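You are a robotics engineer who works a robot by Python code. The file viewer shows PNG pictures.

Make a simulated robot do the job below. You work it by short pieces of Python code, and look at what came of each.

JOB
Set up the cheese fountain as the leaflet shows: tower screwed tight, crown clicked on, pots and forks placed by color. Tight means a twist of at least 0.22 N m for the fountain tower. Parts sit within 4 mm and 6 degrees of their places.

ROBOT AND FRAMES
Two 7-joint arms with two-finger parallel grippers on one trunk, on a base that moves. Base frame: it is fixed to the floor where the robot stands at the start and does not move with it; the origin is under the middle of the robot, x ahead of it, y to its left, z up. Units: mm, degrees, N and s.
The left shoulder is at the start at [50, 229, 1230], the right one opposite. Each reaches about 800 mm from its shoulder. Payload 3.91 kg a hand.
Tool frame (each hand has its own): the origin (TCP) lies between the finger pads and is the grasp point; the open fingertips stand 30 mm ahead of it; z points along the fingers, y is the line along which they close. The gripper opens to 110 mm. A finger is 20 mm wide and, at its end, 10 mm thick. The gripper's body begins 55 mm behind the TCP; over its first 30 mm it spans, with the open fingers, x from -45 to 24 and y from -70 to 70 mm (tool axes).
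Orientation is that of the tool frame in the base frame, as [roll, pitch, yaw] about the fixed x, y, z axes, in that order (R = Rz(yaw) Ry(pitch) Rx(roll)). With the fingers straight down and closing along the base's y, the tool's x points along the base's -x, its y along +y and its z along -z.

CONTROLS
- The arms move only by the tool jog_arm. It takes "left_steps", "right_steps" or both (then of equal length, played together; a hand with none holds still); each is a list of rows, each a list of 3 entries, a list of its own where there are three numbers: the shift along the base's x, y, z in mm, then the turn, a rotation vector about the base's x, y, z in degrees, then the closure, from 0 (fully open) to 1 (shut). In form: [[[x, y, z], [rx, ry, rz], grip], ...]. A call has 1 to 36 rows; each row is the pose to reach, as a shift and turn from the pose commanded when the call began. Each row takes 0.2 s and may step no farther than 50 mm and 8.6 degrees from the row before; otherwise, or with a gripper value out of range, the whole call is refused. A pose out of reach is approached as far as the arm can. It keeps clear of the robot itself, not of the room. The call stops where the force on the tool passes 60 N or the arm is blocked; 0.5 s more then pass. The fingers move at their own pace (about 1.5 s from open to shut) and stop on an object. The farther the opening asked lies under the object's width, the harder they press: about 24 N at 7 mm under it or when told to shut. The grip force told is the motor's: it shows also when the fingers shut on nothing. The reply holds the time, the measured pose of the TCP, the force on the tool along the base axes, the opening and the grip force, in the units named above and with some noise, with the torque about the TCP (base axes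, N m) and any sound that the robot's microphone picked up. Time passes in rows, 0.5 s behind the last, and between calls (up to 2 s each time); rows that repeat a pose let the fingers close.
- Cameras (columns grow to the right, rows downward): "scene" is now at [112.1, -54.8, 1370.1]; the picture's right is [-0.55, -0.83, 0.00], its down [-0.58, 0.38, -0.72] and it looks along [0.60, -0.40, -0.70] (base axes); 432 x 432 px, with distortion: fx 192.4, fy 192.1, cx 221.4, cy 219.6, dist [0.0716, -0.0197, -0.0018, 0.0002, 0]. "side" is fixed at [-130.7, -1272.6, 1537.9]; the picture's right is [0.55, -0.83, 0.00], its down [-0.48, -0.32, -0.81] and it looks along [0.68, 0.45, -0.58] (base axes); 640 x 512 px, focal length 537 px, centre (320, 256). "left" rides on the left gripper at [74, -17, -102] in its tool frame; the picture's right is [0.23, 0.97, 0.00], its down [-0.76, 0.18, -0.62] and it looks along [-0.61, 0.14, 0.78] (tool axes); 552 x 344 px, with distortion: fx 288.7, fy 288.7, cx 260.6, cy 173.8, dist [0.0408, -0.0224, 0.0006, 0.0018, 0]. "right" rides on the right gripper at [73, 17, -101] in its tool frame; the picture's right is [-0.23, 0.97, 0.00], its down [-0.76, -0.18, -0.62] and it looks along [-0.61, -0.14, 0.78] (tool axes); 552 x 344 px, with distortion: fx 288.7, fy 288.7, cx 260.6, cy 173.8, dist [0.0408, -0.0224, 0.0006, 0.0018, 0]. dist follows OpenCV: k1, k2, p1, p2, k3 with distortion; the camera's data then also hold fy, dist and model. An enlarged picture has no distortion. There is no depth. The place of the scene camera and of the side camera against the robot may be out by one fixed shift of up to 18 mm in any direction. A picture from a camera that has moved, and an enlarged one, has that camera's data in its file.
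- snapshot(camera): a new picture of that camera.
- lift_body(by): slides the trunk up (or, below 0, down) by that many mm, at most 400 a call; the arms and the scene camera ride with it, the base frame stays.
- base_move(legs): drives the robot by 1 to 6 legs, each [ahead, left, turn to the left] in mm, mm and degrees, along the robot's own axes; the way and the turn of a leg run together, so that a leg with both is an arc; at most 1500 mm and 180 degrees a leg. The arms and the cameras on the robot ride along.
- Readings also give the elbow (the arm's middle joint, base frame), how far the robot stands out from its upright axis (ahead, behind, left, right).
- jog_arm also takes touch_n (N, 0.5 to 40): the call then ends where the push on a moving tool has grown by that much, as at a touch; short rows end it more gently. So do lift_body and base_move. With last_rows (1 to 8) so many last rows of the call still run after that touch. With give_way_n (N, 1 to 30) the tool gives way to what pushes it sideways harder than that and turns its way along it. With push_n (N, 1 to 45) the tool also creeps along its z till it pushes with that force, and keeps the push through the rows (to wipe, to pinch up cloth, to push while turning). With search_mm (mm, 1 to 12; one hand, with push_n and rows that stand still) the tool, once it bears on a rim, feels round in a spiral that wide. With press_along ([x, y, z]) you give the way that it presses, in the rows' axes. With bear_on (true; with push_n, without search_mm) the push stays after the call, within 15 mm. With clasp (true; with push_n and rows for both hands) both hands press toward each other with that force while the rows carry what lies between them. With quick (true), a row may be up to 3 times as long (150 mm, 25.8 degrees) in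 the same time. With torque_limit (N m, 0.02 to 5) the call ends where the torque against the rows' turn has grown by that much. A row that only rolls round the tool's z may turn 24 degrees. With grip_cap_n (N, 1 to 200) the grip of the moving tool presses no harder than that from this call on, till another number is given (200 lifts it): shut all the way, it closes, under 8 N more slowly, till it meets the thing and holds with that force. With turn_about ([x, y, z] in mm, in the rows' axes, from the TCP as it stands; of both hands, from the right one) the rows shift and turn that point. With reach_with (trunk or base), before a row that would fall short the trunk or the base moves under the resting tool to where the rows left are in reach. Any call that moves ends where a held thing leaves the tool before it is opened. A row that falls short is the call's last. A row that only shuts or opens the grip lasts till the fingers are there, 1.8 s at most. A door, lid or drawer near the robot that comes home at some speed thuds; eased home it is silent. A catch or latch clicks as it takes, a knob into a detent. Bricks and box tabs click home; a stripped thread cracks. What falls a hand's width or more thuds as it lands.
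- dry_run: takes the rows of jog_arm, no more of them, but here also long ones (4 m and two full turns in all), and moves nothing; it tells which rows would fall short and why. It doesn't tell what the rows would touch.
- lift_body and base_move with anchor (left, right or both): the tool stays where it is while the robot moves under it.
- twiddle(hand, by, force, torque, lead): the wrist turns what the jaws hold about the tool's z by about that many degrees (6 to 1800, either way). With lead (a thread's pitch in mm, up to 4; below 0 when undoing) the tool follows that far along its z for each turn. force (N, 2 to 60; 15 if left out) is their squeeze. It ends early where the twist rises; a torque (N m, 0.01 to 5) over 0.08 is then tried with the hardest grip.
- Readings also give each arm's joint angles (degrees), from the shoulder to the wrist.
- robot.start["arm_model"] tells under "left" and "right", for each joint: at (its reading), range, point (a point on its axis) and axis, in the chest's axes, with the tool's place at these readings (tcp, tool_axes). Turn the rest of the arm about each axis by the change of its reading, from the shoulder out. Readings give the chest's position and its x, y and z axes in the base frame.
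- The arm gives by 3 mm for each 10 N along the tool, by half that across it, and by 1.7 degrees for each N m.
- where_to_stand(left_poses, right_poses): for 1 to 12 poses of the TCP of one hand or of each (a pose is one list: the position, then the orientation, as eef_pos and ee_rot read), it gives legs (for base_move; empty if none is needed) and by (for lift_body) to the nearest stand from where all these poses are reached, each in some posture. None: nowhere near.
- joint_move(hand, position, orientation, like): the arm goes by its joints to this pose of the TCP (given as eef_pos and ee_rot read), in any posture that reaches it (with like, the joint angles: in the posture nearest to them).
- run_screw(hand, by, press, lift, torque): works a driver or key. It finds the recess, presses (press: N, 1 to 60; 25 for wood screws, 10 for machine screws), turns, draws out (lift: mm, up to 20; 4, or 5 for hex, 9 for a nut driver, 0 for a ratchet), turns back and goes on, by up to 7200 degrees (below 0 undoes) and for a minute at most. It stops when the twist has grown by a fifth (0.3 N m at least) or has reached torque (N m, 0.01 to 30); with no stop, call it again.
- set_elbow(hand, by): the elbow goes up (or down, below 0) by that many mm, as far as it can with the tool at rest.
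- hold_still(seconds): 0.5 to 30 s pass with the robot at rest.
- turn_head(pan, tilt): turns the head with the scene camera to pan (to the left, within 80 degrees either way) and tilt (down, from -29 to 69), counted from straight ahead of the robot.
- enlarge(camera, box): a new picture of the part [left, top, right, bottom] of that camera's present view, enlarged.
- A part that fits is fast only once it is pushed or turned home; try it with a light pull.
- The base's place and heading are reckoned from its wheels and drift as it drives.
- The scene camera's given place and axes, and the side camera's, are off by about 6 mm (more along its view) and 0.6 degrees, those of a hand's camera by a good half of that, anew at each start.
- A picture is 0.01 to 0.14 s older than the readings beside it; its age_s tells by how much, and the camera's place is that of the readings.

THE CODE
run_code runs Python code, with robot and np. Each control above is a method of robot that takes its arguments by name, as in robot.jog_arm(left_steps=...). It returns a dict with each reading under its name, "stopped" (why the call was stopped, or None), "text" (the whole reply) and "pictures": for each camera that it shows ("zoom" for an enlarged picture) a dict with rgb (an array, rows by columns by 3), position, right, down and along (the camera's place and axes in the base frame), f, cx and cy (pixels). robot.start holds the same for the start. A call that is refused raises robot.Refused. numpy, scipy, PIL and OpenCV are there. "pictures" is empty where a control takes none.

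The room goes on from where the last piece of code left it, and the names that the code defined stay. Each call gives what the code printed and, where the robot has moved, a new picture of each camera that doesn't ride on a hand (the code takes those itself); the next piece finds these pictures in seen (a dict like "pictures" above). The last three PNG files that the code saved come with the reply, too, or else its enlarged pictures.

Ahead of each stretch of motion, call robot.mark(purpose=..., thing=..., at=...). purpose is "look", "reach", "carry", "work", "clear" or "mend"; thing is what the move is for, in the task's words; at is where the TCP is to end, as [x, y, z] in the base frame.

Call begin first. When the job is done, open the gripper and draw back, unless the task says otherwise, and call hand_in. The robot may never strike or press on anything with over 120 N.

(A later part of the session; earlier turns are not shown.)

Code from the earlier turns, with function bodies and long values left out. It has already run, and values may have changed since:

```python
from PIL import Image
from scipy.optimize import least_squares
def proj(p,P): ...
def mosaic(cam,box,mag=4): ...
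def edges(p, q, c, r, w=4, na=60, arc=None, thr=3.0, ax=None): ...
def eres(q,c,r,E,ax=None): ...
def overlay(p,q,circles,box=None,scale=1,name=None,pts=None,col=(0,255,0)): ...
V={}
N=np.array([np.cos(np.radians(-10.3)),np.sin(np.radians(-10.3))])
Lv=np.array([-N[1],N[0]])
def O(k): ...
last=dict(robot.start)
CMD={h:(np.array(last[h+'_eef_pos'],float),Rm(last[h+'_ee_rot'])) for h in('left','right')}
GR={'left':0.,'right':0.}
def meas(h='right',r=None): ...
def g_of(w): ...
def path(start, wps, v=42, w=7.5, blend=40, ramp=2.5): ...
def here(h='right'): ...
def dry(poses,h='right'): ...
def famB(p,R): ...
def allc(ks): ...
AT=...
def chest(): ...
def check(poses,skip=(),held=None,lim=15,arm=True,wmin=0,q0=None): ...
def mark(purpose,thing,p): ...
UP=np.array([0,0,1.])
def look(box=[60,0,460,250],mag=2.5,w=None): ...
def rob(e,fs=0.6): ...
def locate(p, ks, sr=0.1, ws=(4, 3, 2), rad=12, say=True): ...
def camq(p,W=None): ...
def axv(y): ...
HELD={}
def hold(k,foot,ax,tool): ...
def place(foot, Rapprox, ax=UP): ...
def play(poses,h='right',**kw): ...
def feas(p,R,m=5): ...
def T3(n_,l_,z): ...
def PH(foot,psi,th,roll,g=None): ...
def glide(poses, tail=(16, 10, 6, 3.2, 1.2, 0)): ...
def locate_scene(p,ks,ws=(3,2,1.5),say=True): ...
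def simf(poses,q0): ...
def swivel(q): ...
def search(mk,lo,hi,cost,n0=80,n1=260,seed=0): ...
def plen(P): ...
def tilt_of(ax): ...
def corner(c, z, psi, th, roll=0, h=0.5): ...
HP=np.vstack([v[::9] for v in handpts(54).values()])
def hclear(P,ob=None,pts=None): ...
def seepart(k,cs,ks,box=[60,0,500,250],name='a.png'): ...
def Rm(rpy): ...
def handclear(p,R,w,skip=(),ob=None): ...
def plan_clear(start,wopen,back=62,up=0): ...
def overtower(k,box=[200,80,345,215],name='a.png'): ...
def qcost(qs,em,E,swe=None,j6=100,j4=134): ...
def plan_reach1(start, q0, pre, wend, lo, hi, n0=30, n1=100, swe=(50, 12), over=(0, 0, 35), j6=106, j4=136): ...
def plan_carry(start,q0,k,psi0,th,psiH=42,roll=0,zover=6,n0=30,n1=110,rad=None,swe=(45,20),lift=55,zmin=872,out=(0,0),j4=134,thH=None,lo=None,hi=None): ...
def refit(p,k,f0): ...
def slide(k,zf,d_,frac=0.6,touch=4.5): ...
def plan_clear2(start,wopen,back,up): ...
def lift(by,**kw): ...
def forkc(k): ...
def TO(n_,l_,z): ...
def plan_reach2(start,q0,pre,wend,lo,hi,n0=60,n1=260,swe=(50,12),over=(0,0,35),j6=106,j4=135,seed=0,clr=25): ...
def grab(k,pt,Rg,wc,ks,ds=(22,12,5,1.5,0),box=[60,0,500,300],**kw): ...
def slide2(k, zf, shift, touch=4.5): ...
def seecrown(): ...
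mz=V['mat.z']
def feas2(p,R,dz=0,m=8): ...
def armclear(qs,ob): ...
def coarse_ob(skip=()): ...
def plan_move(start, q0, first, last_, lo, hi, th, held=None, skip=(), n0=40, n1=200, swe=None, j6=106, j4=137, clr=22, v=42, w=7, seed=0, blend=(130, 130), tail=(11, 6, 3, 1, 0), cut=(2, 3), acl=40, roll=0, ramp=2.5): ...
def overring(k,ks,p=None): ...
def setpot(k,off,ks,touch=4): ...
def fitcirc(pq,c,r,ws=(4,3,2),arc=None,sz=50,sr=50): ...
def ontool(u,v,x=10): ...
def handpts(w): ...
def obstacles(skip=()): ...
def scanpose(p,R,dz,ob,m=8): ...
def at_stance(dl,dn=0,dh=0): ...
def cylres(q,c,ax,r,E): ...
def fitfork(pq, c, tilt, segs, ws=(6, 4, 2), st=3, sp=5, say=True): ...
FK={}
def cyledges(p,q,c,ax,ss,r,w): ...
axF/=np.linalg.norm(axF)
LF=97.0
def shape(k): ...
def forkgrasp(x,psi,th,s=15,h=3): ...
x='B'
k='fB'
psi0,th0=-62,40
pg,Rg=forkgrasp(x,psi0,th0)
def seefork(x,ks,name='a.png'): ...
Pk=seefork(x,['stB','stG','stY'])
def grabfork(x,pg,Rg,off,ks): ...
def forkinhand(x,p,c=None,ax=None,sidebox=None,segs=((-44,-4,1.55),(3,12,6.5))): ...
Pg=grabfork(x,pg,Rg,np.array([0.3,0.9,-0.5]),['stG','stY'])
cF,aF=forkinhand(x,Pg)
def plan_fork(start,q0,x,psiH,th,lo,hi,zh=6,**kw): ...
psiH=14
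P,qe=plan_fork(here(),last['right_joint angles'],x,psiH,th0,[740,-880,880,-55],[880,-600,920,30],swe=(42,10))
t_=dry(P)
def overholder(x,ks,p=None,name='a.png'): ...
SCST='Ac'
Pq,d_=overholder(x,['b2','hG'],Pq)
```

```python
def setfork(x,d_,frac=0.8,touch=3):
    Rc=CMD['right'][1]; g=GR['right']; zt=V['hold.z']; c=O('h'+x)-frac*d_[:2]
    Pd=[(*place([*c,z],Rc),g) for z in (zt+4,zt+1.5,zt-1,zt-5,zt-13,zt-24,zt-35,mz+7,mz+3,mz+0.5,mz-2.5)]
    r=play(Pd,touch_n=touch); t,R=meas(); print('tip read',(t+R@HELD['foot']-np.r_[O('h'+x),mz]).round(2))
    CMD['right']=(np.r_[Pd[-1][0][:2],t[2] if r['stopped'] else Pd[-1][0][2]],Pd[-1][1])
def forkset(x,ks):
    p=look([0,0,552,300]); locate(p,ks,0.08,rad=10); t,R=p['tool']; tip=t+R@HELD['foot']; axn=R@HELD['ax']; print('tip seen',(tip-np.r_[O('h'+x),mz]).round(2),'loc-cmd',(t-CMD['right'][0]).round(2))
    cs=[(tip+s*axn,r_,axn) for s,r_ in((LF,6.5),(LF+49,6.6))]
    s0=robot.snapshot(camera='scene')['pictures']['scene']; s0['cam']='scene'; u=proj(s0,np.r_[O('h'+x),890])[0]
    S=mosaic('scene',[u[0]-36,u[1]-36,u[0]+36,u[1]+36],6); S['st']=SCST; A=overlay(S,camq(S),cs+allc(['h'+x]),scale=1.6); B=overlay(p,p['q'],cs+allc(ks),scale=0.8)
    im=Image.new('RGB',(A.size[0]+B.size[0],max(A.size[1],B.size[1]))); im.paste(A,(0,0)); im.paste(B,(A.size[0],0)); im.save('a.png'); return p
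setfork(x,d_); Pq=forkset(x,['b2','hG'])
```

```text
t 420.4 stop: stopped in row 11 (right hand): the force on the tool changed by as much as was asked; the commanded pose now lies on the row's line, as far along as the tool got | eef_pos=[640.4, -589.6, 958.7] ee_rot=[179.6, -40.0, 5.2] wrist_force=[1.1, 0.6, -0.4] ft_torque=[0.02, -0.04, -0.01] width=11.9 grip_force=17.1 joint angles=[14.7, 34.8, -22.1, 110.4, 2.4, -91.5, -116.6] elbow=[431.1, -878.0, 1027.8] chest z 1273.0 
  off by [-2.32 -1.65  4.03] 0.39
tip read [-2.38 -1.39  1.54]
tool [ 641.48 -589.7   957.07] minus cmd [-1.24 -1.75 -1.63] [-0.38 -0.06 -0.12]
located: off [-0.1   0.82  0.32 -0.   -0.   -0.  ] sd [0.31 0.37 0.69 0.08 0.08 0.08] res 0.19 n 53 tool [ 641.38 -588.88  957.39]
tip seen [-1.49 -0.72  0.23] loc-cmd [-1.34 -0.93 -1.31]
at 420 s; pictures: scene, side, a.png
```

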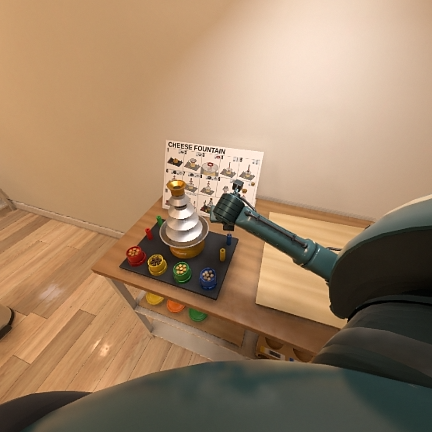

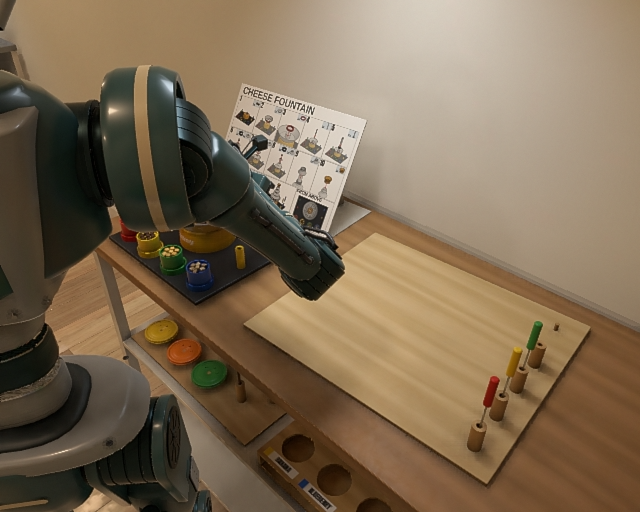

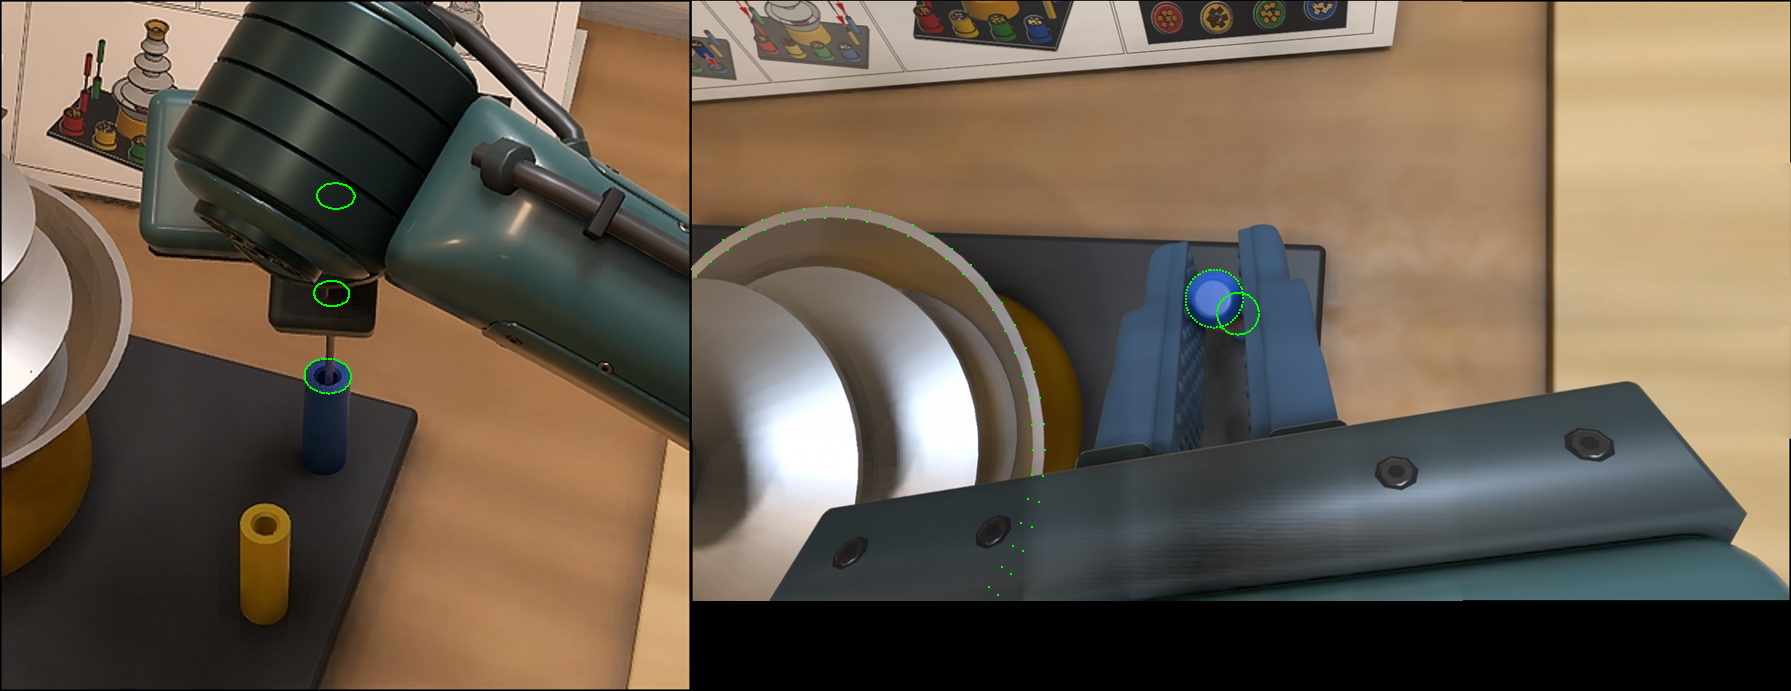

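```python
CMD['right']=(CMD['right'][0]+[-1.0,-0.7,-1.0],CMD['right'][1])
AT['fB']=np.r_[O('hB'),mz]
x='Y'; k='fY'; psi0,th0=-58,42
pg,Rg=forkgrasp(x,psi0,th0); print(handclear(pg,Rg,36,(k,)),feas(pg,Rg))
Pc=plan_clear(here(),36,back=58); q1=simf(Pc,last['right_joint angles'])[0][-1]; print(q1,swivel(q1))
ge=g_of(36); pre=pg-42*Rg[:,2]
P,qe=plan_move(Pc[-1],q1,[],[(pre-25*Rg[:,2]+TO(0,25,-12),Rg,ge),(pre,Rg,ge)],[700,-850,950,-45,30],[820,-600,1030,10,50],th0,swe=(45,12),tail=(9,4,1,0),clr=28,cut=(1,4),n0=30,n1=120)
check(Pc+P,lim=28); t_=dry(Pc+P)
qg=simf([(pg-d*Rg[:,2],Rg,ge) for d in(28,14,0)],qe)[0][-1]; print(qg.round())
AT0=dict(AT); hold(k,FK[x][0]-LF*axF,axF,(pg,Rg)); gh=g_of(13); psiH=16
try:
    P2,qe2=plan_fork((pg,Rg,gh),qg,x,psiH,th0,[690,-850,880,-45],[830,-600,920,30],swe=(42,12))
    check(P2,held=HELD['pts'],q0=qg,lim=25)
    Pd=[PH([*O('h'+x),z],psiH,th0,0,gh) for z in(865,840,815)]; check(Pd,q0=qe2,lim=40)
finally: AT.update(AT0)
```

```text
[('fR', (26.7, 'fing')), ('fG', (34.4, 'fing'))] d 380 sw 0..75 at 50: [ -41.   14.   71.  111.    9.  -81. -123.] ez 1044
[  15.26   35.    -21.61  120.86    3.19 -101.96 -116.54] 41.210592360366476
search 13.8 [ 750. -826. 1030.  -24.   30.]
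path 19 [ -48.   15.   69.  119.   14.  -87. -116.] sw 57.0 [ -48.   14.  -20.  119.    4. -105. -118.] [  14.   45.   69.  135.   24.  -87. -110.] 1.1
clear: fing-fB 10.7@0.0, fing-fY 15.4@0.99
joints end [ -48.   15.   70.  119.   13.  -87. -116.] min [ -48.   14.  -22.  110.    3. -105. -119.] max [  15.   44.   70.  135.   24.  -87. -111.] err 0.2
24 rows: every row is in reach
[ -47.   16.   68.  111.   13.  -80. -117.]
search 18.2 [ 802. -676.  920.    9.]
path 28 [  21.   40.  -35.  126.    5. -106. -106.] sw 49.0 [ -51.   16.  -35.  111.    5. -107. -122.] [  22.   62.   78.  135.   26.  -80. -106.] 2.2
clear: held-standY -10.7@0.0, held-table 3.1@0.0, held-hY 5.1@0.99
joints end [  20.   39.  -34.  126.    4. -106. -107.] min [ -51.   16.  -34.  111.    4. -108. -122.] max [  21.   62.   78.  135.   26.  -80. -107.] err 0.2
clear: 
joints end [  16.   40.  -38.  120.    0.  -97. -102.] min [  16.   40.  -38.  120.    0. -105. -106.] max [  20.   40.  -35.  126.    4.  -97. -102.] err 0.1
at 420 s; pictures: scene, side
```

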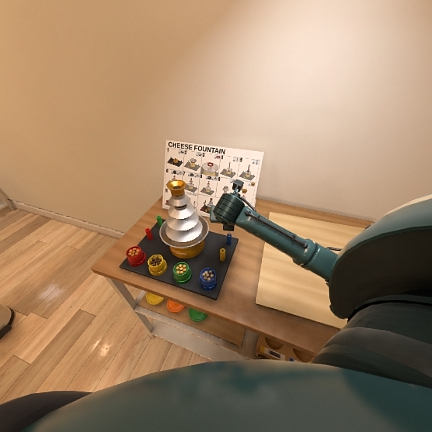

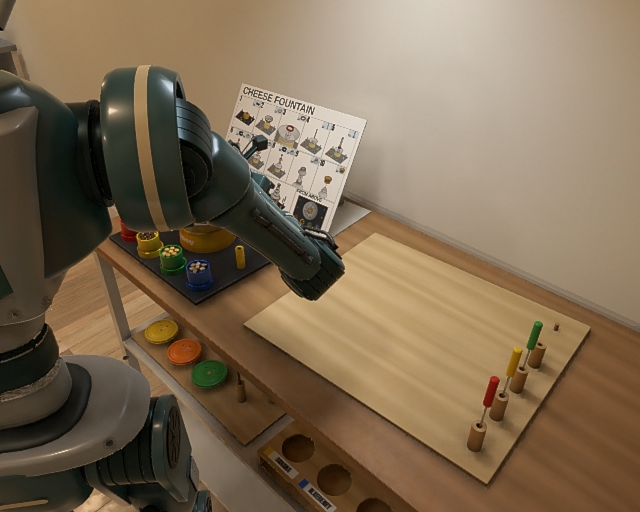

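```python
mark('clear','blue fork',Pc[-1][0]); r=play(Pc)
mark('reach','yellow fork',pg); r=play(P)
Pk=seefork(x,['stB','stG','stY','stR']); F10=Pk
S2=mosaic('side',[225,175,305,275],6); S2['st']='S0'; hb=np.r_[O('hB'),mz]; overlay(S2,camq(S2),[(hb+UP*LF,6.5),(hb+UP*(LF+49),6.5)]+allc(['hB']),name='b.png')
```

```text
t 422.3 stop: None | eef_pos=[605.0, -592.9, 1002.0] ee_rot=[179.6, -40.0, 5.2] wrist_force=[0.2, 0.3, -0.1] ft_torque=[0.03, -0.04, -0.03] width=36.3 grip_force=0.2 joint angles=[15.5, 35.2, -22.3, 121.1, 3.0, -102.7, -116.0] elbow=[434.1, -877.7, 1030.5] chest z 1273.0 
t 426.5 stop: None | eef_pos=[504.4, -1155.1, 981.8] ee_rot=[178.2, -40.4, -66.2] wrist_force=[0.1, -0.9, 1.4] ft_torque=[-0.02, -0.01, -0.01] width=36.3 grip_force=0.1 joint angles=[-48.8, 14.7, 69.2, 119.7, 13.7, -87.5, -115.1] elbow=[164.2, -1033.0, 1070.6] chest z 1271.6 
tool [  505.3  -1154.63   981.96] minus cmd [ 1.24 -0.23 -0.25] [-0.06  0.39 -0.3 ]
located: off [ 0.49  0.24 -0.46 -0.04  0.07  0.04] sd [0.16 0.17 0.22 0.07 0.06 0.03] res 0.32 n 331 tool [  505.79 -1154.39   981.5 ]
located-cmd [ 1.73  0.01 -0.71] [-0.1   0.46 -0.26] read-cmd [ 0.34 -0.7  -0.41]
at 427 s; pictures: scene, side, a.png, b.png
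```

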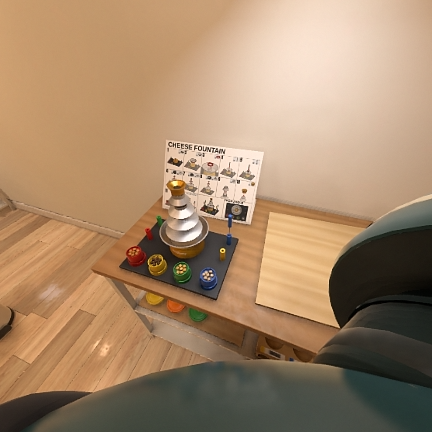

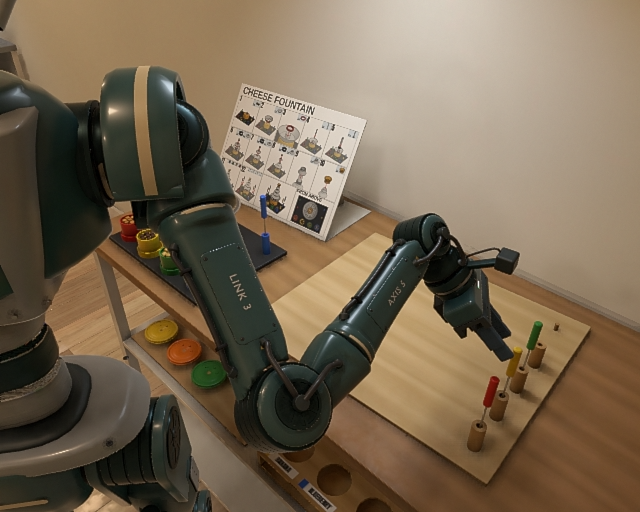

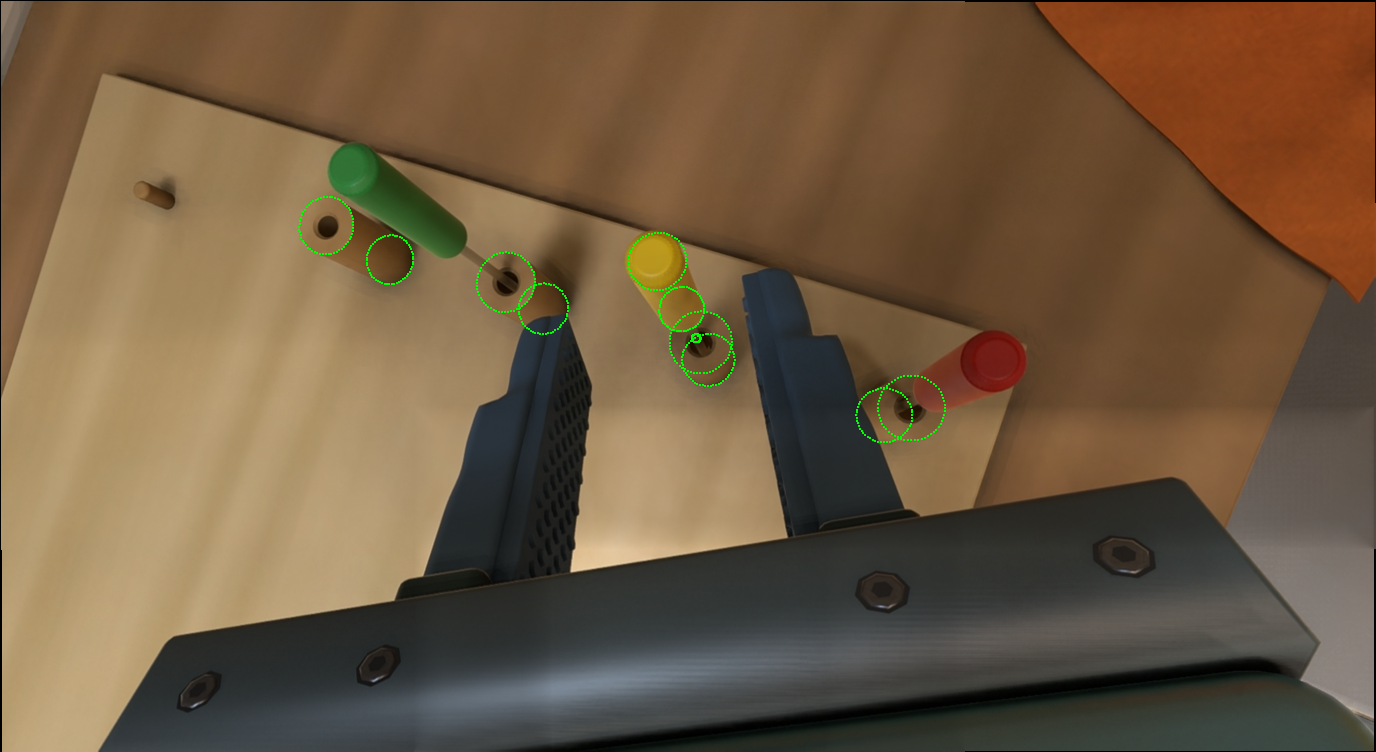

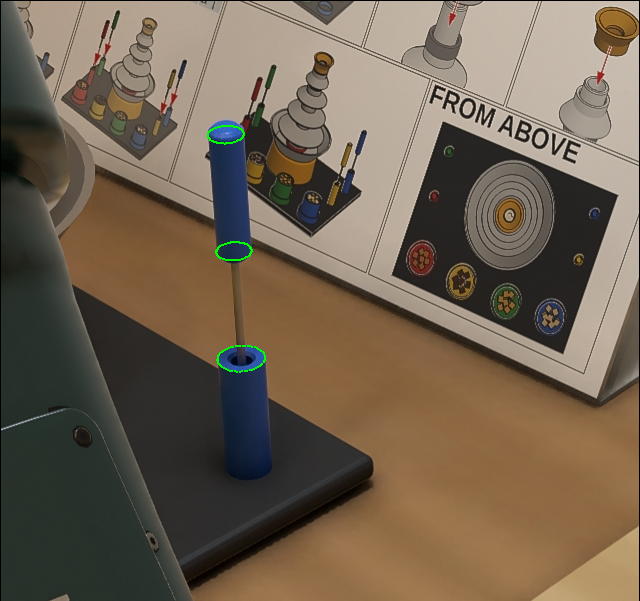

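```python
Pg=grabfork(x,pg,Rg,np.array([1.2,0,-0.3]),['stB','stG','stR'])
cF,aF=forkinhand(x,Pg)
hold(k,cF-LF*aF,aF,Pg['tool']); print(HELD['foot'],HELD['ax'])
P,qe=plan_fork(here(),last['right_joint angles'],x,psiH,th0,[690,-850,880,-45],[830,-600,920,30],swe=(42,12))
check(P[5:],held=HELD['pts'],lim=25,wmin=12,q0=simf(P[:5],last['right_joint angles'])[0][-1]); t_=dry(P)
```

```text
t 428.6 stop: None | eef_pos=[513.3, -1179.4, 951.1] ee_rot=[178.3, -40.3, -66.2] wrist_force=[-0.2, -0.9, 0.2] ft_torque=[0.01, 0.01, 0.0] width=11.9 grip_force=20.1 joint angles=[-46.9, 15.3, 67.9, 111.2, 12.2, -80.3, -116.6] elbow=[172.8, -1029.1, 1069.4] chest z 1273.8 
tool [  513.77 -1181.09   951.19] minus cmd [-0.48 -1.44  0.95] [-0.13  0.32 -0.33]
located: off [ 0.51  1.22 -0.65 -0.02  0.13  0.06] sd [0.17 0.14 0.17 0.07 0.07 0.03] res 0.39 n 208 tool [  514.28 -1179.87   950.54]
located-cmd [ 0.03 -0.22  0.31]
fork moved [-0.42 -0.16  0.09  0.77] res 0.3 pads [ 0.02 -0.07]
[-87.94   0.34 110.96] [ 0.67 -0.   -0.74]
search 17.5 [ 797. -676.  920.   11.]
path 28 [  20.   39.  -34.  126.    4. -105. -107.] sw 48.0 [ -51.   16.  -34.  111.    4. -107. -123.] [  21.   61.   78.  136.   26.  -80. -107.] 2.3
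clear: held-standY 4.8@0.0, held-hY 5.1@0.99
joints end [  19.   39.  -33.  126.    3. -106. -107.] min [ -51.   19.  -33.  115.    3. -107. -123.] max [  20.   61.   77.  136.   26.  -87. -107.] err 0.2
28 rows: every row is in reach
at 429 s; pictures: scene, side, a.png
```

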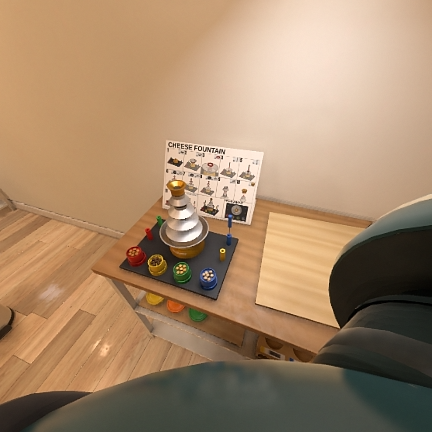

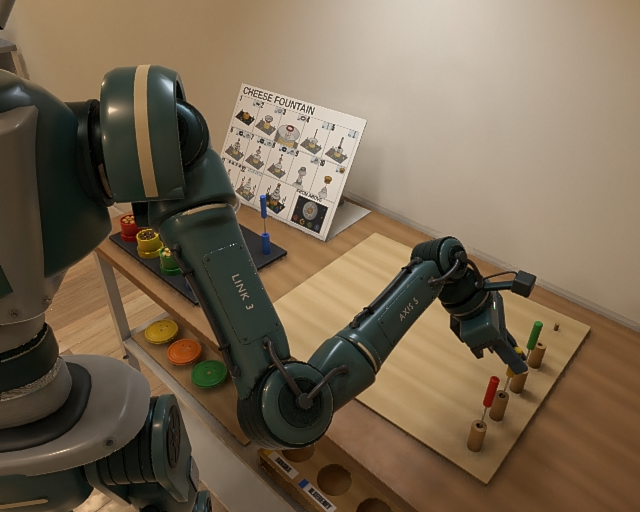

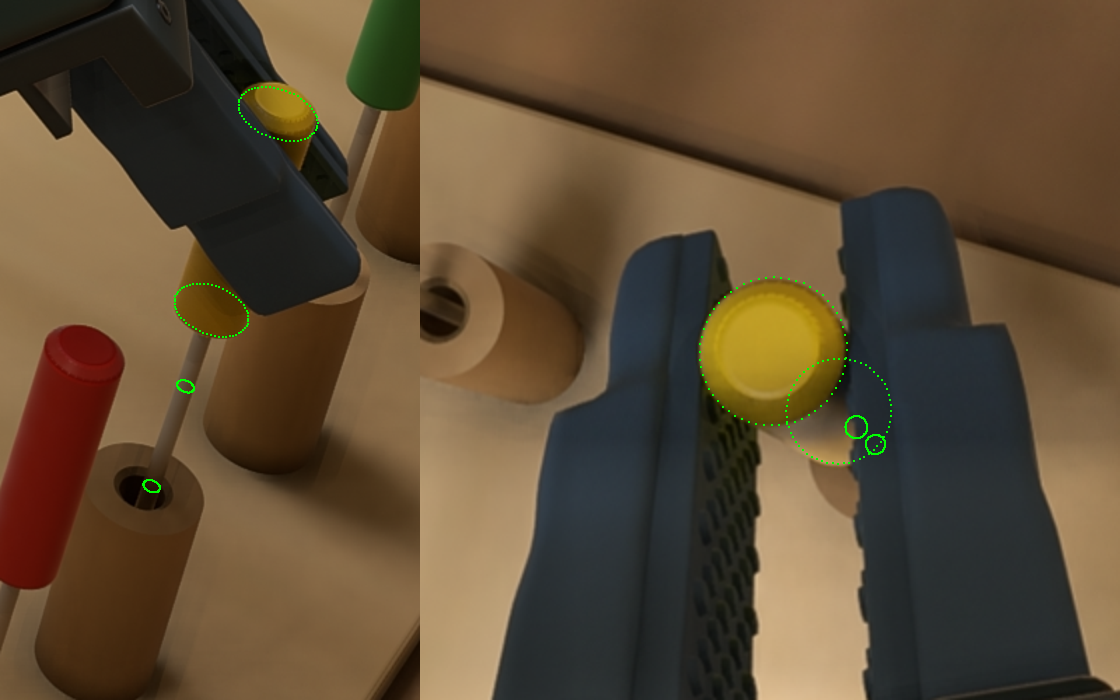

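```python
mark('carry','yellow fork',place([*O('h'+x),814],P[-1][1])[0]); r=play(P)
Pq,d_=overholder(x,['b2','hG','hB'])
overlay(Pq,Pq['q'],allc(['b2','hG','hB']),name='b.png')
```

```text
t 434.6 stop: None | eef_pos=[567.6, -577.1, 1009.1] ee_rot=[-179.7, -42.2, 6.6] wrist_force=[0.0, 0.4, -0.5] ft_torque=[0.0, -0.02, -0.02] width=12.2 grip_force=20.5 joint angles=[19.8, 38.8, -34.0, 126.1, 3.1, -106.2, -106.6] elbow=[454.4, -874.4, 1043.5] chest z 1273.7 
tool [ 566.86 -578.81 1009.13] minus cmd [-0.57 -0.69 -1.75] [-0.14  0.15 -0.25]
located: off [ 0.13  0.51  0.76 -0.02 -0.    0.03] sd [0.2  0.14 0.21 0.05 0.07 0.04] res 0.17 n 187 tool [ 566.99 -578.3  1009.89]
tip-hole [-0.78 -0.6   4.99] tilt [-0.15  0.14] loc-cmd [-0.43 -0.18 -0.98] read-cmd [ 0.17  1.02 -1.78]
scene off [ 0.04 -0.   -0.   -0.   -0.   -0.  ] res 0.05
scene: tip off model by [ 0.12 -0.72 -0.  ] 0.03 85
tip-hole [-0.66 -1.32  4.99]
at 435 s; pictures: scene, side, a.png, b.png
```

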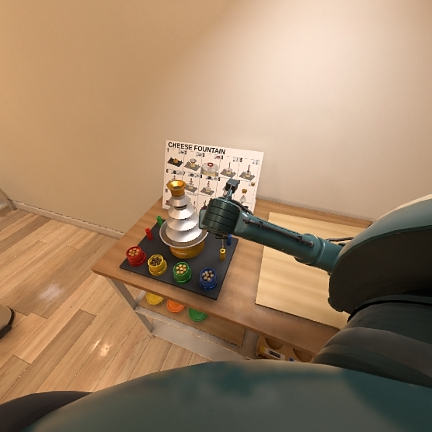

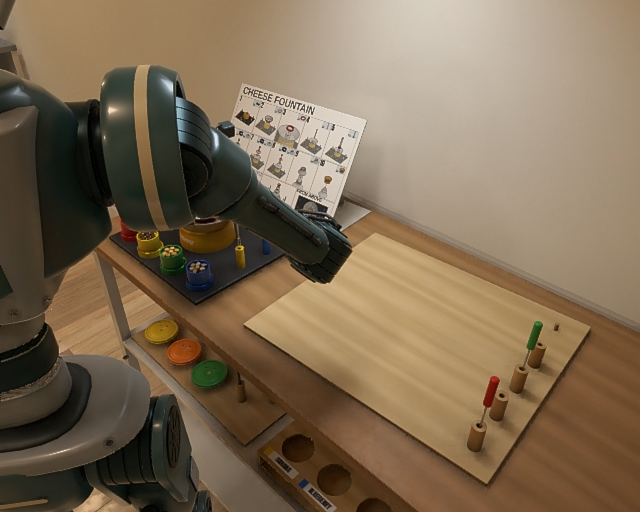

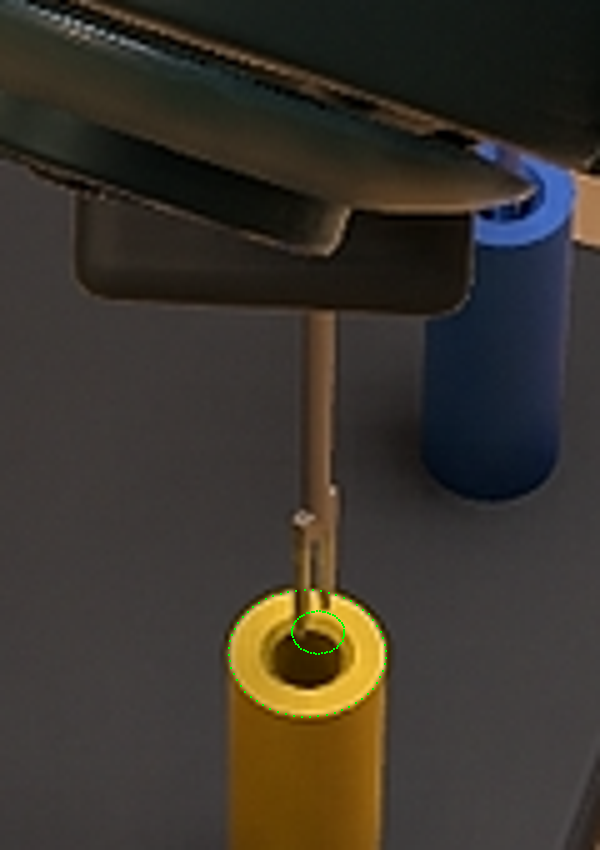

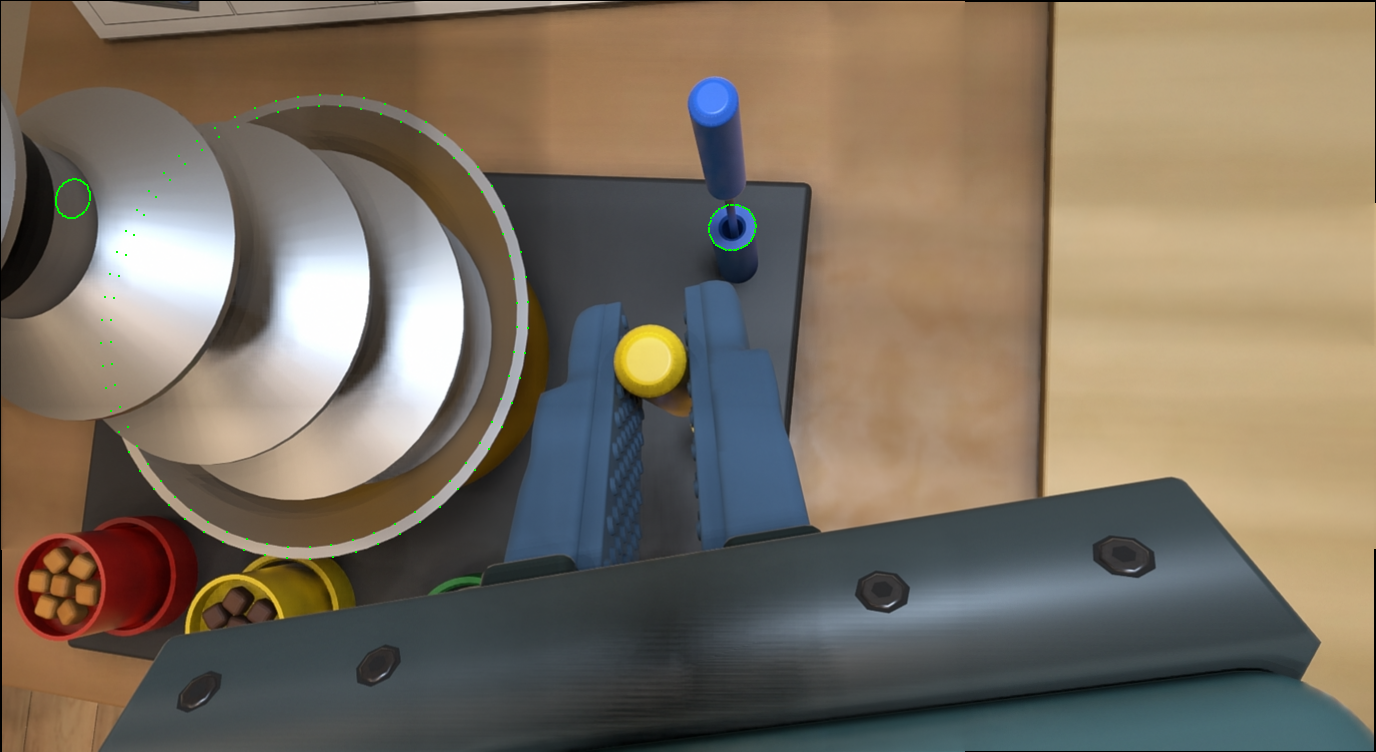

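```python
hole=np.r_[O('hY'),V['hold.z']]; tip=hole+d_; axn=Pq['tool'][1]@HELD['ax']
S2=mosaic('side',[215,205,275,275],6); S2['st']='S0'; locate_scene(S2,['hY']); qS=S2['q']
E=cyledges(S2,qS,tip,axn,np.arange(24,48,1.0),1.55,5)
v=hole-qS['position']; e=np.cross(UP,v); e/=np.linalg.norm(e)
y=least_squares(lambda y:rob(cylres(qS,tip+y[0]*e,axn,1.55,E)),[0.]).x; print('side offset along',e.round(2),y,len(E))
u=proj(qS,hole)[0]; overlay(S2,qS,[(tip,3,axn),(hole,9),(tip+axn*35,1.55)],box=[u[0]-70,u[1]-130,u[0]+70,u[1]+40],scale=5,name='a.png')
```

```text
scene off [ 0.09  0.1  -0.05 -0.    0.    0.  ] res 0.22
side offset along [-0.71  0.7   0.  ] [-0.38] 48
at 435 s; pictures: a.png
```

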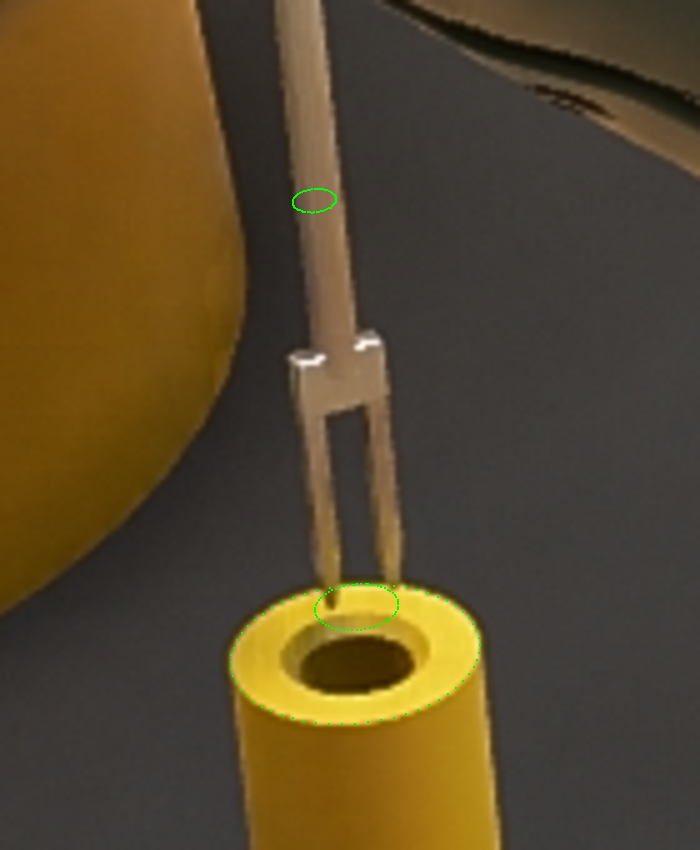

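```python
setfork(x,np.array([-0.5,-1.3,5.5])); Pq=forkset(x,['b2','hB'])
```

```text
t 438.2 stop: stopped in row 11 (right hand): the force on the tool changed by as much as was asked; the commanded pose now lies on the row's line, as far along as the tool got | eef_pos=[567.2, -578.0, 957.0] ee_rot=[-179.7, -42.1, 6.6] wrist_force=[-0.7, -0.1, 0.4] ft_torque=[0.02, 0.01, 0.02] width=12.2 grip_force=20.6 joint angles=[15.3, 38.8, -37.2, 120.3, -1.1, -97.4, -102.7] elbow=[441.6, -887.3, 1037.6] chest z 1273.6 
  off by [-0.63 -0.92  4.44] 0.34
tip read [-0.8   0.03  1.9 ]
tool [ 568.97 -576.96  953.9 ] minus cmd [ 1.14  0.11 -3.1 ] [-0.03 -0.01 -0.17]
located: off [-1.09 -0.6   1.11 -0.04  0.08 -0.02] sd [0.13 0.1  0.17 0.05 0.06 0.03] res 0.19 n 168 tool [ 567.88 -577.56  955.01]
tip seen [ 0.29  0.34 -0.07] loc-cmd [ 0.06 -0.48 -1.99]
at 438 s; pictures: scene, side, a.png
```

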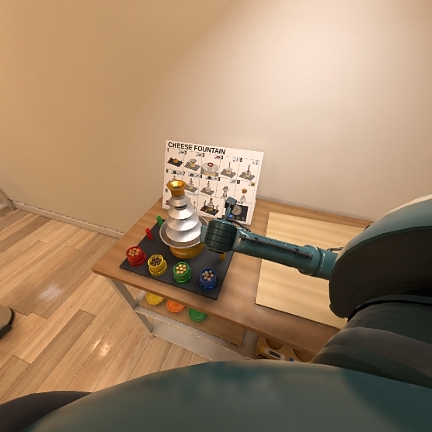

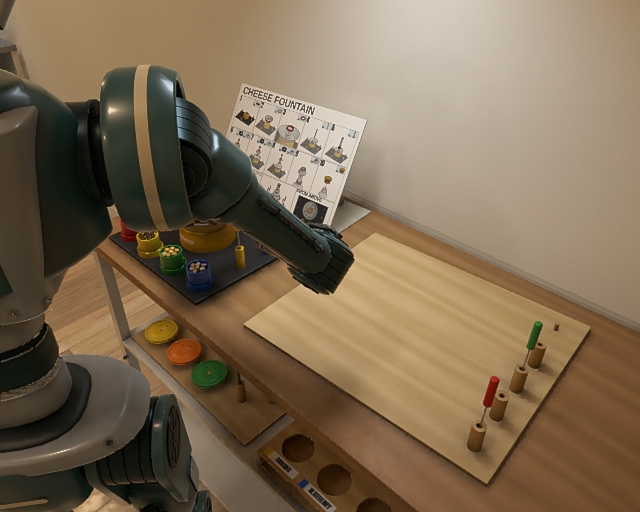

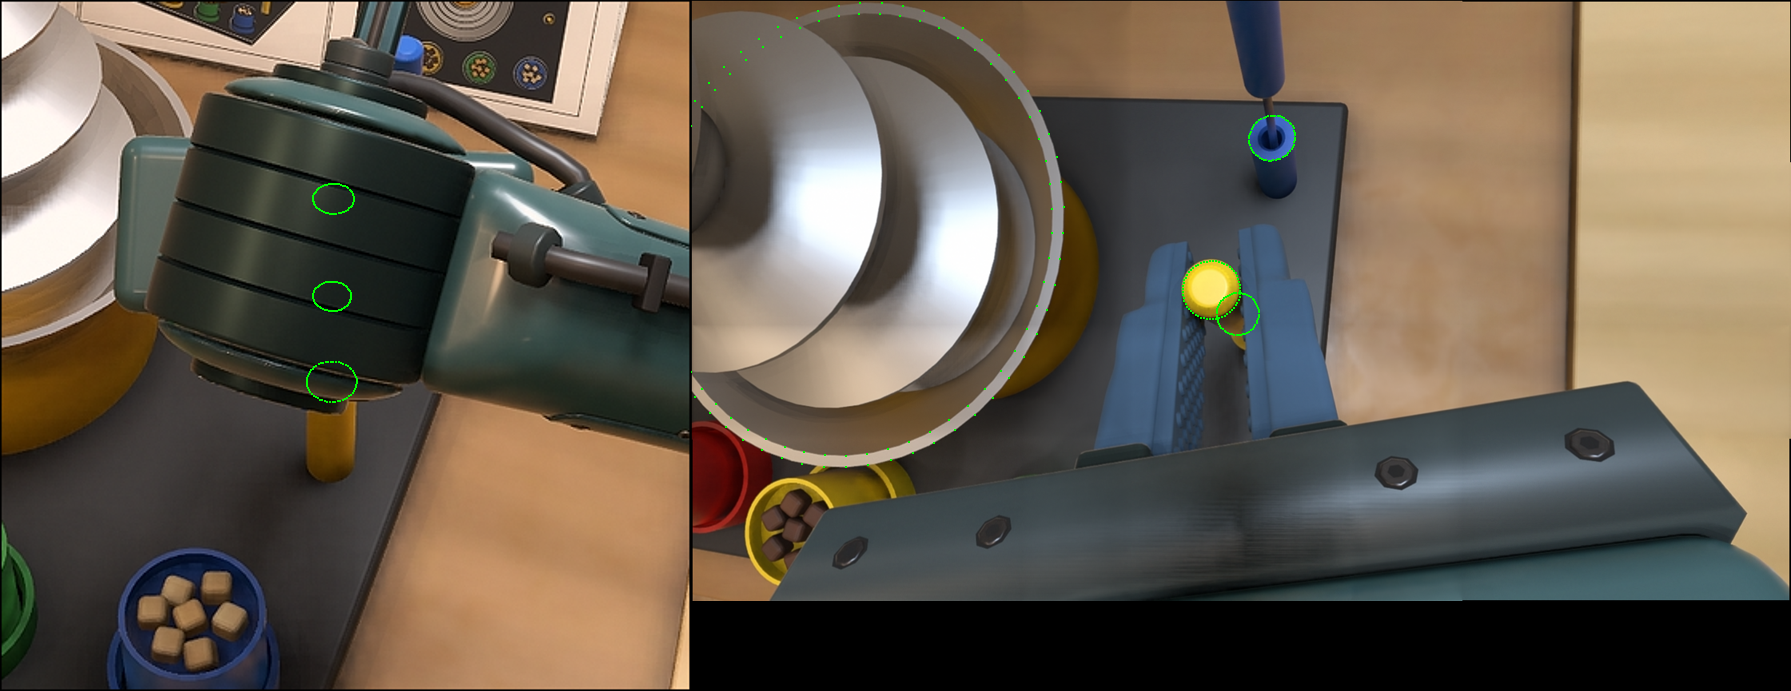

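```python
CMD['right']=(CMD['right'][0]+[0,-0.3,-1.6],CMD['right'][1])
AT['fY']=np.r_[O('hY'),mz]
def swr(p,R,ob,dz=0,m=7):
    c0=list(last['chest position']); last['chest position']=[c0[0],c0[1],c0[2]+dz]
    try:
        c,Rz=chest(); rs=[r for r in famB(Rz.T@(p-c),Rz.T@R) if r[3]>m and r[0]%20==0 and r[0]<=100]; d=np.linalg.norm(Rz.T@(p-190*R[:,2]-c)-[50,-229,0])
        return f'd{d:.0f} '+' '.join(f'{r[0]}:{armclear([r[1]],ob):.0f}' for r in rs)
    finally: last['chest position']=c0
obR=coarse_ob(('fR','fG'))
for th in(38,46):
    for psi in(22,30,38):
        p,R=corner('hR',926,psi,th,h=3); print('hR',th,psi,handclear(p,R,36,ob=obR)[0],swr(p,R,obR),'|',swr(p+UP*60,R,obR))
AT0=dict(AT); AT['fR']=np.r_[O('hR'),mz]; obG=coarse_ob(('fG',)); AT.update(AT0)
bK=list(last['robot x, y, heading'])
try:
    for dl in(120,180):
        at_stance(dl)
        for th in(28,34):
            for psi in(0,10,20):
                p,R=corner('hG',930,psi,th,h=3); print(dl,'hG',th,psi,handclear(p,R,30,ob=obG),swr(p,R,obG),'|',swr(p+UP*60,R,obG))
finally: last['robot x, y, heading']=bK
```

```text
hR 38 22 ('small', (40.6, 'rail')) d586 0:86 20:80 40:75 60:72 80:71 100:73 | d571 0:101 20:95 40:87 60:86 80:90 100:97
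hR 38 30 ('small', (33.9, 'rail')) d574 0:72 20:68 40:63 60:59 80:58 100:60 | d559 0:91 20:84 40:80 60:78 80:82 100:88
hR 38 38 ('small', (24.7, 'rail')) d564 0:56 20:56 40:51 60:47 80:46 100:48 | d549 0:80 20:74 40:70 60:69 80:72 100:79
hR 46 22 ('small', (40.8, 'rail')) d578 0:99 20:94 40:88 60:82 80:78 100:81 | d561 20:102 40:93 60:88 80:90 100:99
hR 46 30 ('mid', (32.3, 'rail')) d563 0:82 20:82 40:76 60:70 80:68 100:69 | d546 0:95 20:90 40:84 60:81 80:82 100:87
hR 46 38 ('small', (24.5, 'rail')) d551 0:64 20:64 40:63 60:57 80:54 100:55 | d534 0:79 20:78 40:72 60:69 80:71 100:76
120 hG 28 0 [('fR', (32.0, 'bump')), ('small', (44.1, 'rail'))] d554 -20:52 0:34 20:18 40:8 60:9 80:20 100:37 | d541 -20:71 0:53 20:37 40:32 60:44 80:64 100:83
120 hG 28 10 [('fR', (32.0, 'bump')), ('small', (37.7, 'rail'))] d541 -20:45 0:28 20:10 40:-0 60:2 80:15 100:34 | d528 -20:65 0:46 20:33 40:29 60:43 80:61 100:81
120 hG 28 20 [('fR', (32.0, 'bump')), ('small', (35.1, 'rail'))] d531 -20:33 0:21 20:3 40:-7 60:-3 80:13 100:26 | d517 -20:58 0:38 20:26 40:27 60:40 80:60 100:75
120 hG 34 0 [('fR', (23.9, 'bump')), ('small', (44.0, 'rail'))] d547 -20:65 0:46 20:28 40:15 60:11 80:18 100:34 | d533 0:59 20:43 40:32 60:39 80:58 100:77
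120 hG 34 10 [('fR', (23.9, 'bump')), ('small', (34.5, 'rail'))] d532 -20:52 0:40 20:21 40:5 60:1 80:11 100:29 | d517 0:51 20:34 40:29 60:36 80:53 100:75
120 hG 34 20 [('fR', (23.9, 'bump')), ('small', (28.4, 'rail'))] d518 -20:38 0:27 20:14 40:-1 60:-5 80:7 100:21 | d504 0:43 20:27 40:22 60:32 80:51 100:67
180 hG 28 0 [('fR', (32.0, 'bump')), ('small', (44.1, 'rail'))] d505 -20:61 0:38 20:15 40:-2 60:-2 80:14 100:36 | d491 -20:74 0:50 20:23 40:12 60:29 80:59 100:84
180 hG 28 10 [('fR', (32.0, 'bump')), ('small', (37.7, 'rail'))] d493 -20:50 0:32 20:8 40:-9 60:-8 80:11 100:35 | d479 -20:68 0:43 20:22 40:12 60:29 80:58 100:81
180 hG 28 20 [('fR', (32.0, 'bump')), ('small', (35.1, 'rail'))] d483 -20:38 0:25 20:2 40:-15 60:-11 80:10 100:26 | d469 0:35 20:17 40:14 60:32 80:57 100:75
180 hG 34 0 [('fR', (23.9, 'bump')), ('small', (44.0, 'rail'))] d497 -20:70 0:52 20:28 40:7 60:-0 80:10 100:32 | d482 0:58 20:33 40:14 60:24 80:53 100:77
180 hG 34 10 [('fR', (23.9, 'bump')), ('small', (34.5, 'rail'))] d483 -20:57 0:44 20:21 40:-0 60:-8 80:5 100:28 | d467 -20:76 0:50 20:28 40:16 60:26 80:49 100:75
180 hG 34 20 [('fR', (23.9, 'bump')), ('small', (28.4, 'rail'))] d471 -20:43 0:30 20:16 40:-5 60:-13 80:2 100:20 | d454 -20:64 0:42 20:21 40:13 60:25 80:48 100:67
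at 438 s; pictures: none, as the robot has not moved
```

```python
x='R'; k='fR'; psi0,th0=-65,44
pg,Rg=forkgrasp(x,psi0,th0); print(handclear(pg,Rg,36,(k,)),feas(pg,Rg))
Pc=plan_clear2(here(),36,40,22); q1=simf(Pc,last['right_joint angles'])[0][-1]; print(q1,swivel(q1))
ge=g_of(36); pre=pg-42*Rg[:,2]
P,qe=plan_move(Pc[-1],q1,[],[(pre-20*Rg[:,2]+TO(5,25,-12),Rg,ge),(pre,Rg,ge)],[640,-640,930,-10,25,680,-900,930,-50,25],[720,-540,1000,20,50,820,-700,1030,0,50],th0,swe=(45,12),tail=(9,4,1,0),clr=28,cut=(1,4),n0=30,n1=160,j6=107)
check(Pc+P,lim=28); t_=dry(Pc+P)
qg=simf([(pg-d*Rg[:,2],Rg,ge) for d in(28,14,0)],qe)[0][-1]; print(qg.round())
AT0=dict(AT); hold(k,FK[x][0]-LF*axF,axF,(pg,Rg)); gh=g_of(13); psiH=30
try:
    P2,qe2=plan_fork((pg,Rg,gh),qg,x,psiH,th0,[690,-850,840,-45,560,-520,885,10,540,-330,885,15],[830,-620,920,30,640,-400,930,55,610,-220,940,45],side=-14*N-6*Lv,n0=50,n1=220)
    check(P2,held=HELD['pts'],q0=qg,lim=28)
    Pd=[PH([*O('h'+x),z],psiH,th0,0,gh) for z in(865,840,815)]; check(Pd,q0=qe2,lim=40)
finally: AT.update(AT0)
```

```text
[('standR', (62.7, 'fing')), ('standY', (69.9, 'fing'))] d 338 sw 0..70 at 50: [ -42.    1.   73.  120.    4.  -82. -121.] ez 1039
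[  14.47   37.82  -39.04  128.12   -3.25 -105.06 -101.99] 46.1499427191763
search 34.2 [ 694. -602.  976.   -7.   25.  815. -889. 1029.   -0.   31.]
path 27 [ -55.    4.   67.  129.   10.  -87. -107.] sw 64.0 [ -55.    4.  -38.  121.   -2. -107. -139.] [ 14.  55.  67. 134.  43. -80. -96.] 1.8
clear: fing-fY 6.9@0.12, fing-fR 15.8@0.99
joints end [ -54.    4.   67.  129.    9.  -87. -108.] min [ -54.    4.  -39.  120.   -3. -107. -139.] max [ 15.  55.  67. 134.  42. -81. -96.] err 0.2
32 rows: every row is in reach
[ -54.    5.   66.  120.    9.  -80. -108.]
search 33.2 [ 819. -716.  873.  -19.  585. -403.  885.   44.  565. -276.  903.   43.]
path 37 [  54.    0.  -43.   59.   -3.  -78. -121.] sw 35.0 [ -58.    0.  -45.   59.   -3. -101. -126.] [  54.   52.   77.  136.   20.  -78. -102.] 1.3
clear: held-standR -10.7@0.0, held-table 3.1@0.0, held-hR 5.1@0.99, held-fY 19.3@0.63, held-hY 23.6@0.63, held-bowl 27.8@0.78
joints end [  54.    0.  -43.   59.   -4.  -78. -121.] min [ -58.    0.  -45.   59.   -4. -101. -126.] max [  54.   52.   77.  136.   20.  -78. -102.] err 0.2
clear: rail-small 33.8@0.86, rail-mid 38.3@0.86
joints end [  51.   -1.  -44.   52.   -5.  -71. -117.] min [  51.   -1.  -44.   52.   -5.  -78. -121.] max [  53.    0.  -43.   59.   -3.  -71. -117.] err 0.1
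at 438 s; pictures: scene, side
```

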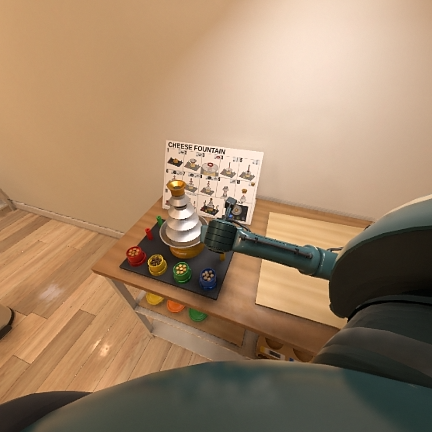

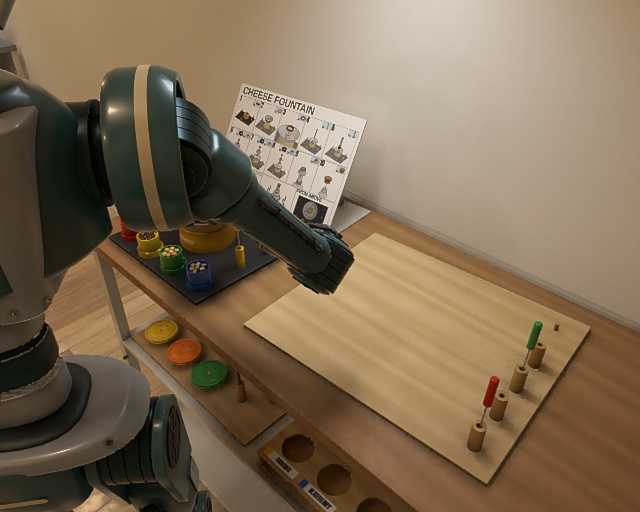

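```python
def plan_fork(start,q0,x,psiH,th,lo,hi,zh=6,v=42,w=7,end=None,j4=136,acl=45,**kw):
    p0,R0,g=start; ax=R0@HELD['ax']; zt=V['hold.z']; c=O('h'+x)
    Pe=[(p0+ax*d,R0,g) for d in(3,10,20,32,45)]; st=Pe[-1]
    first=[(p0+ax*85,R0,g)]; last_=end or [PH([*(c+kw.pop('side',0)),zt+zh+18],psiH,th,0,g),PH([*c,zt+zh],psiH,th,0,g)]
    ob=coarse_ob(); m=4; nv=len(lo)//m; pts=np.vstack([HP,HELD['pts'][::4]]); swe=kw.get('swe'); clr=kw.get('clr',25)
    def mk(x_): return Pe+path(st,first+[PH(T3(*x_[i*m:i*m+3]),x_[i*m+3],th,0,g) for i in range(nv)]+last_,v=v,w=w,blend=[20]+[130]*nv+[20,0],ramp=2)
    def cost(P):
        qs,em,E=simf(P,q0); Q=P[8:-4]; Q=Q+[((a[0]+b[0])/2,a[1],g) for a,b in zip(Q[1:],Q[:-1])]
        return qcost(qs,em,E,swe=swe,j6=107,j4=j4)+plen(P)+max(0,clr-hclear(Q,ob,pts))*1.5+max(0,acl-armclear(qs[::2],ob))*0.4
    x_=search(mk,lo,hi,cost,kw.get('n0',30),kw.get('n1',140),kw.get('seed',0)); P=glide(mk(x_),kw.get('tail',(11,6,2.5,0))); qs,em,E=simf(P,q0); print('path',len(P),qs[-1].round(0),'sw',swivel(qs[-1]).round(),qs.min(0).round(0),qs.max(0).round(0),round(em,1)); return P,qs[-1]
Pc=plan_clear2(here(),36,52,26); q1=simf(Pc,last['right_joint angles'])[0][-1]; print(q1,swivel(q1))
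P,qe=plan_move(Pc[-1],q1,[],[(pre-20*Rg[:,2]+TO(5,25,-12),Rg,ge),(pre,Rg,ge)],[620,-660,930,-10,25,680,-900,930,-50,25],[690,-560,1000,20,50,820,-700,1030,0,50],th0,swe=(45,14),tail=(9,4,1,0),clr=28,cut=(0,4),n0=30,n1=200,j6=108,j4=138)
check(Pc+P,lim=28); check(P,lim=28,q0=q1); t_=dry(Pc+P)
```

```text
[  14.2    37.18  -40.01  130.04   -4.36 -107.25 -101.64] 45.07450594493148
search 21.3 [ 679. -645. 1000.   -2.   25.  819. -900. 1030.    0.   25.]
path 27 [ -55.    4.   67.  129.   10.  -87. -107.] sw 63.0 [ -55.    4.  -38.  118.   -3. -108. -143.] [ 13.  57.  68. 138.  48. -84. -96.] 2.0
clear: fing-fY 10.6@0.0, fing-fR 15.8@0.99
joints end [ -54.    4.   68.  129.    9.  -87. -108.] min [ -54.    4.  -40.  118.   -4. -108. -144.] max [ 15.  56.  68. 138.  48. -85. -96.] err 0.2
clear: fing-fR 15.8@0.99, fing-fY 23.1@0.04
joints end [ -54.    4.   68.  129.    9.  -87. -108.] min [ -54.    4.  -38.  118.   -3. -108. -144.] max [ 13.  56.  68. 138.  48. -85. -96.] err 0.2
32 rows: every row is in reach
at 438 s; pictures: scene, side
```

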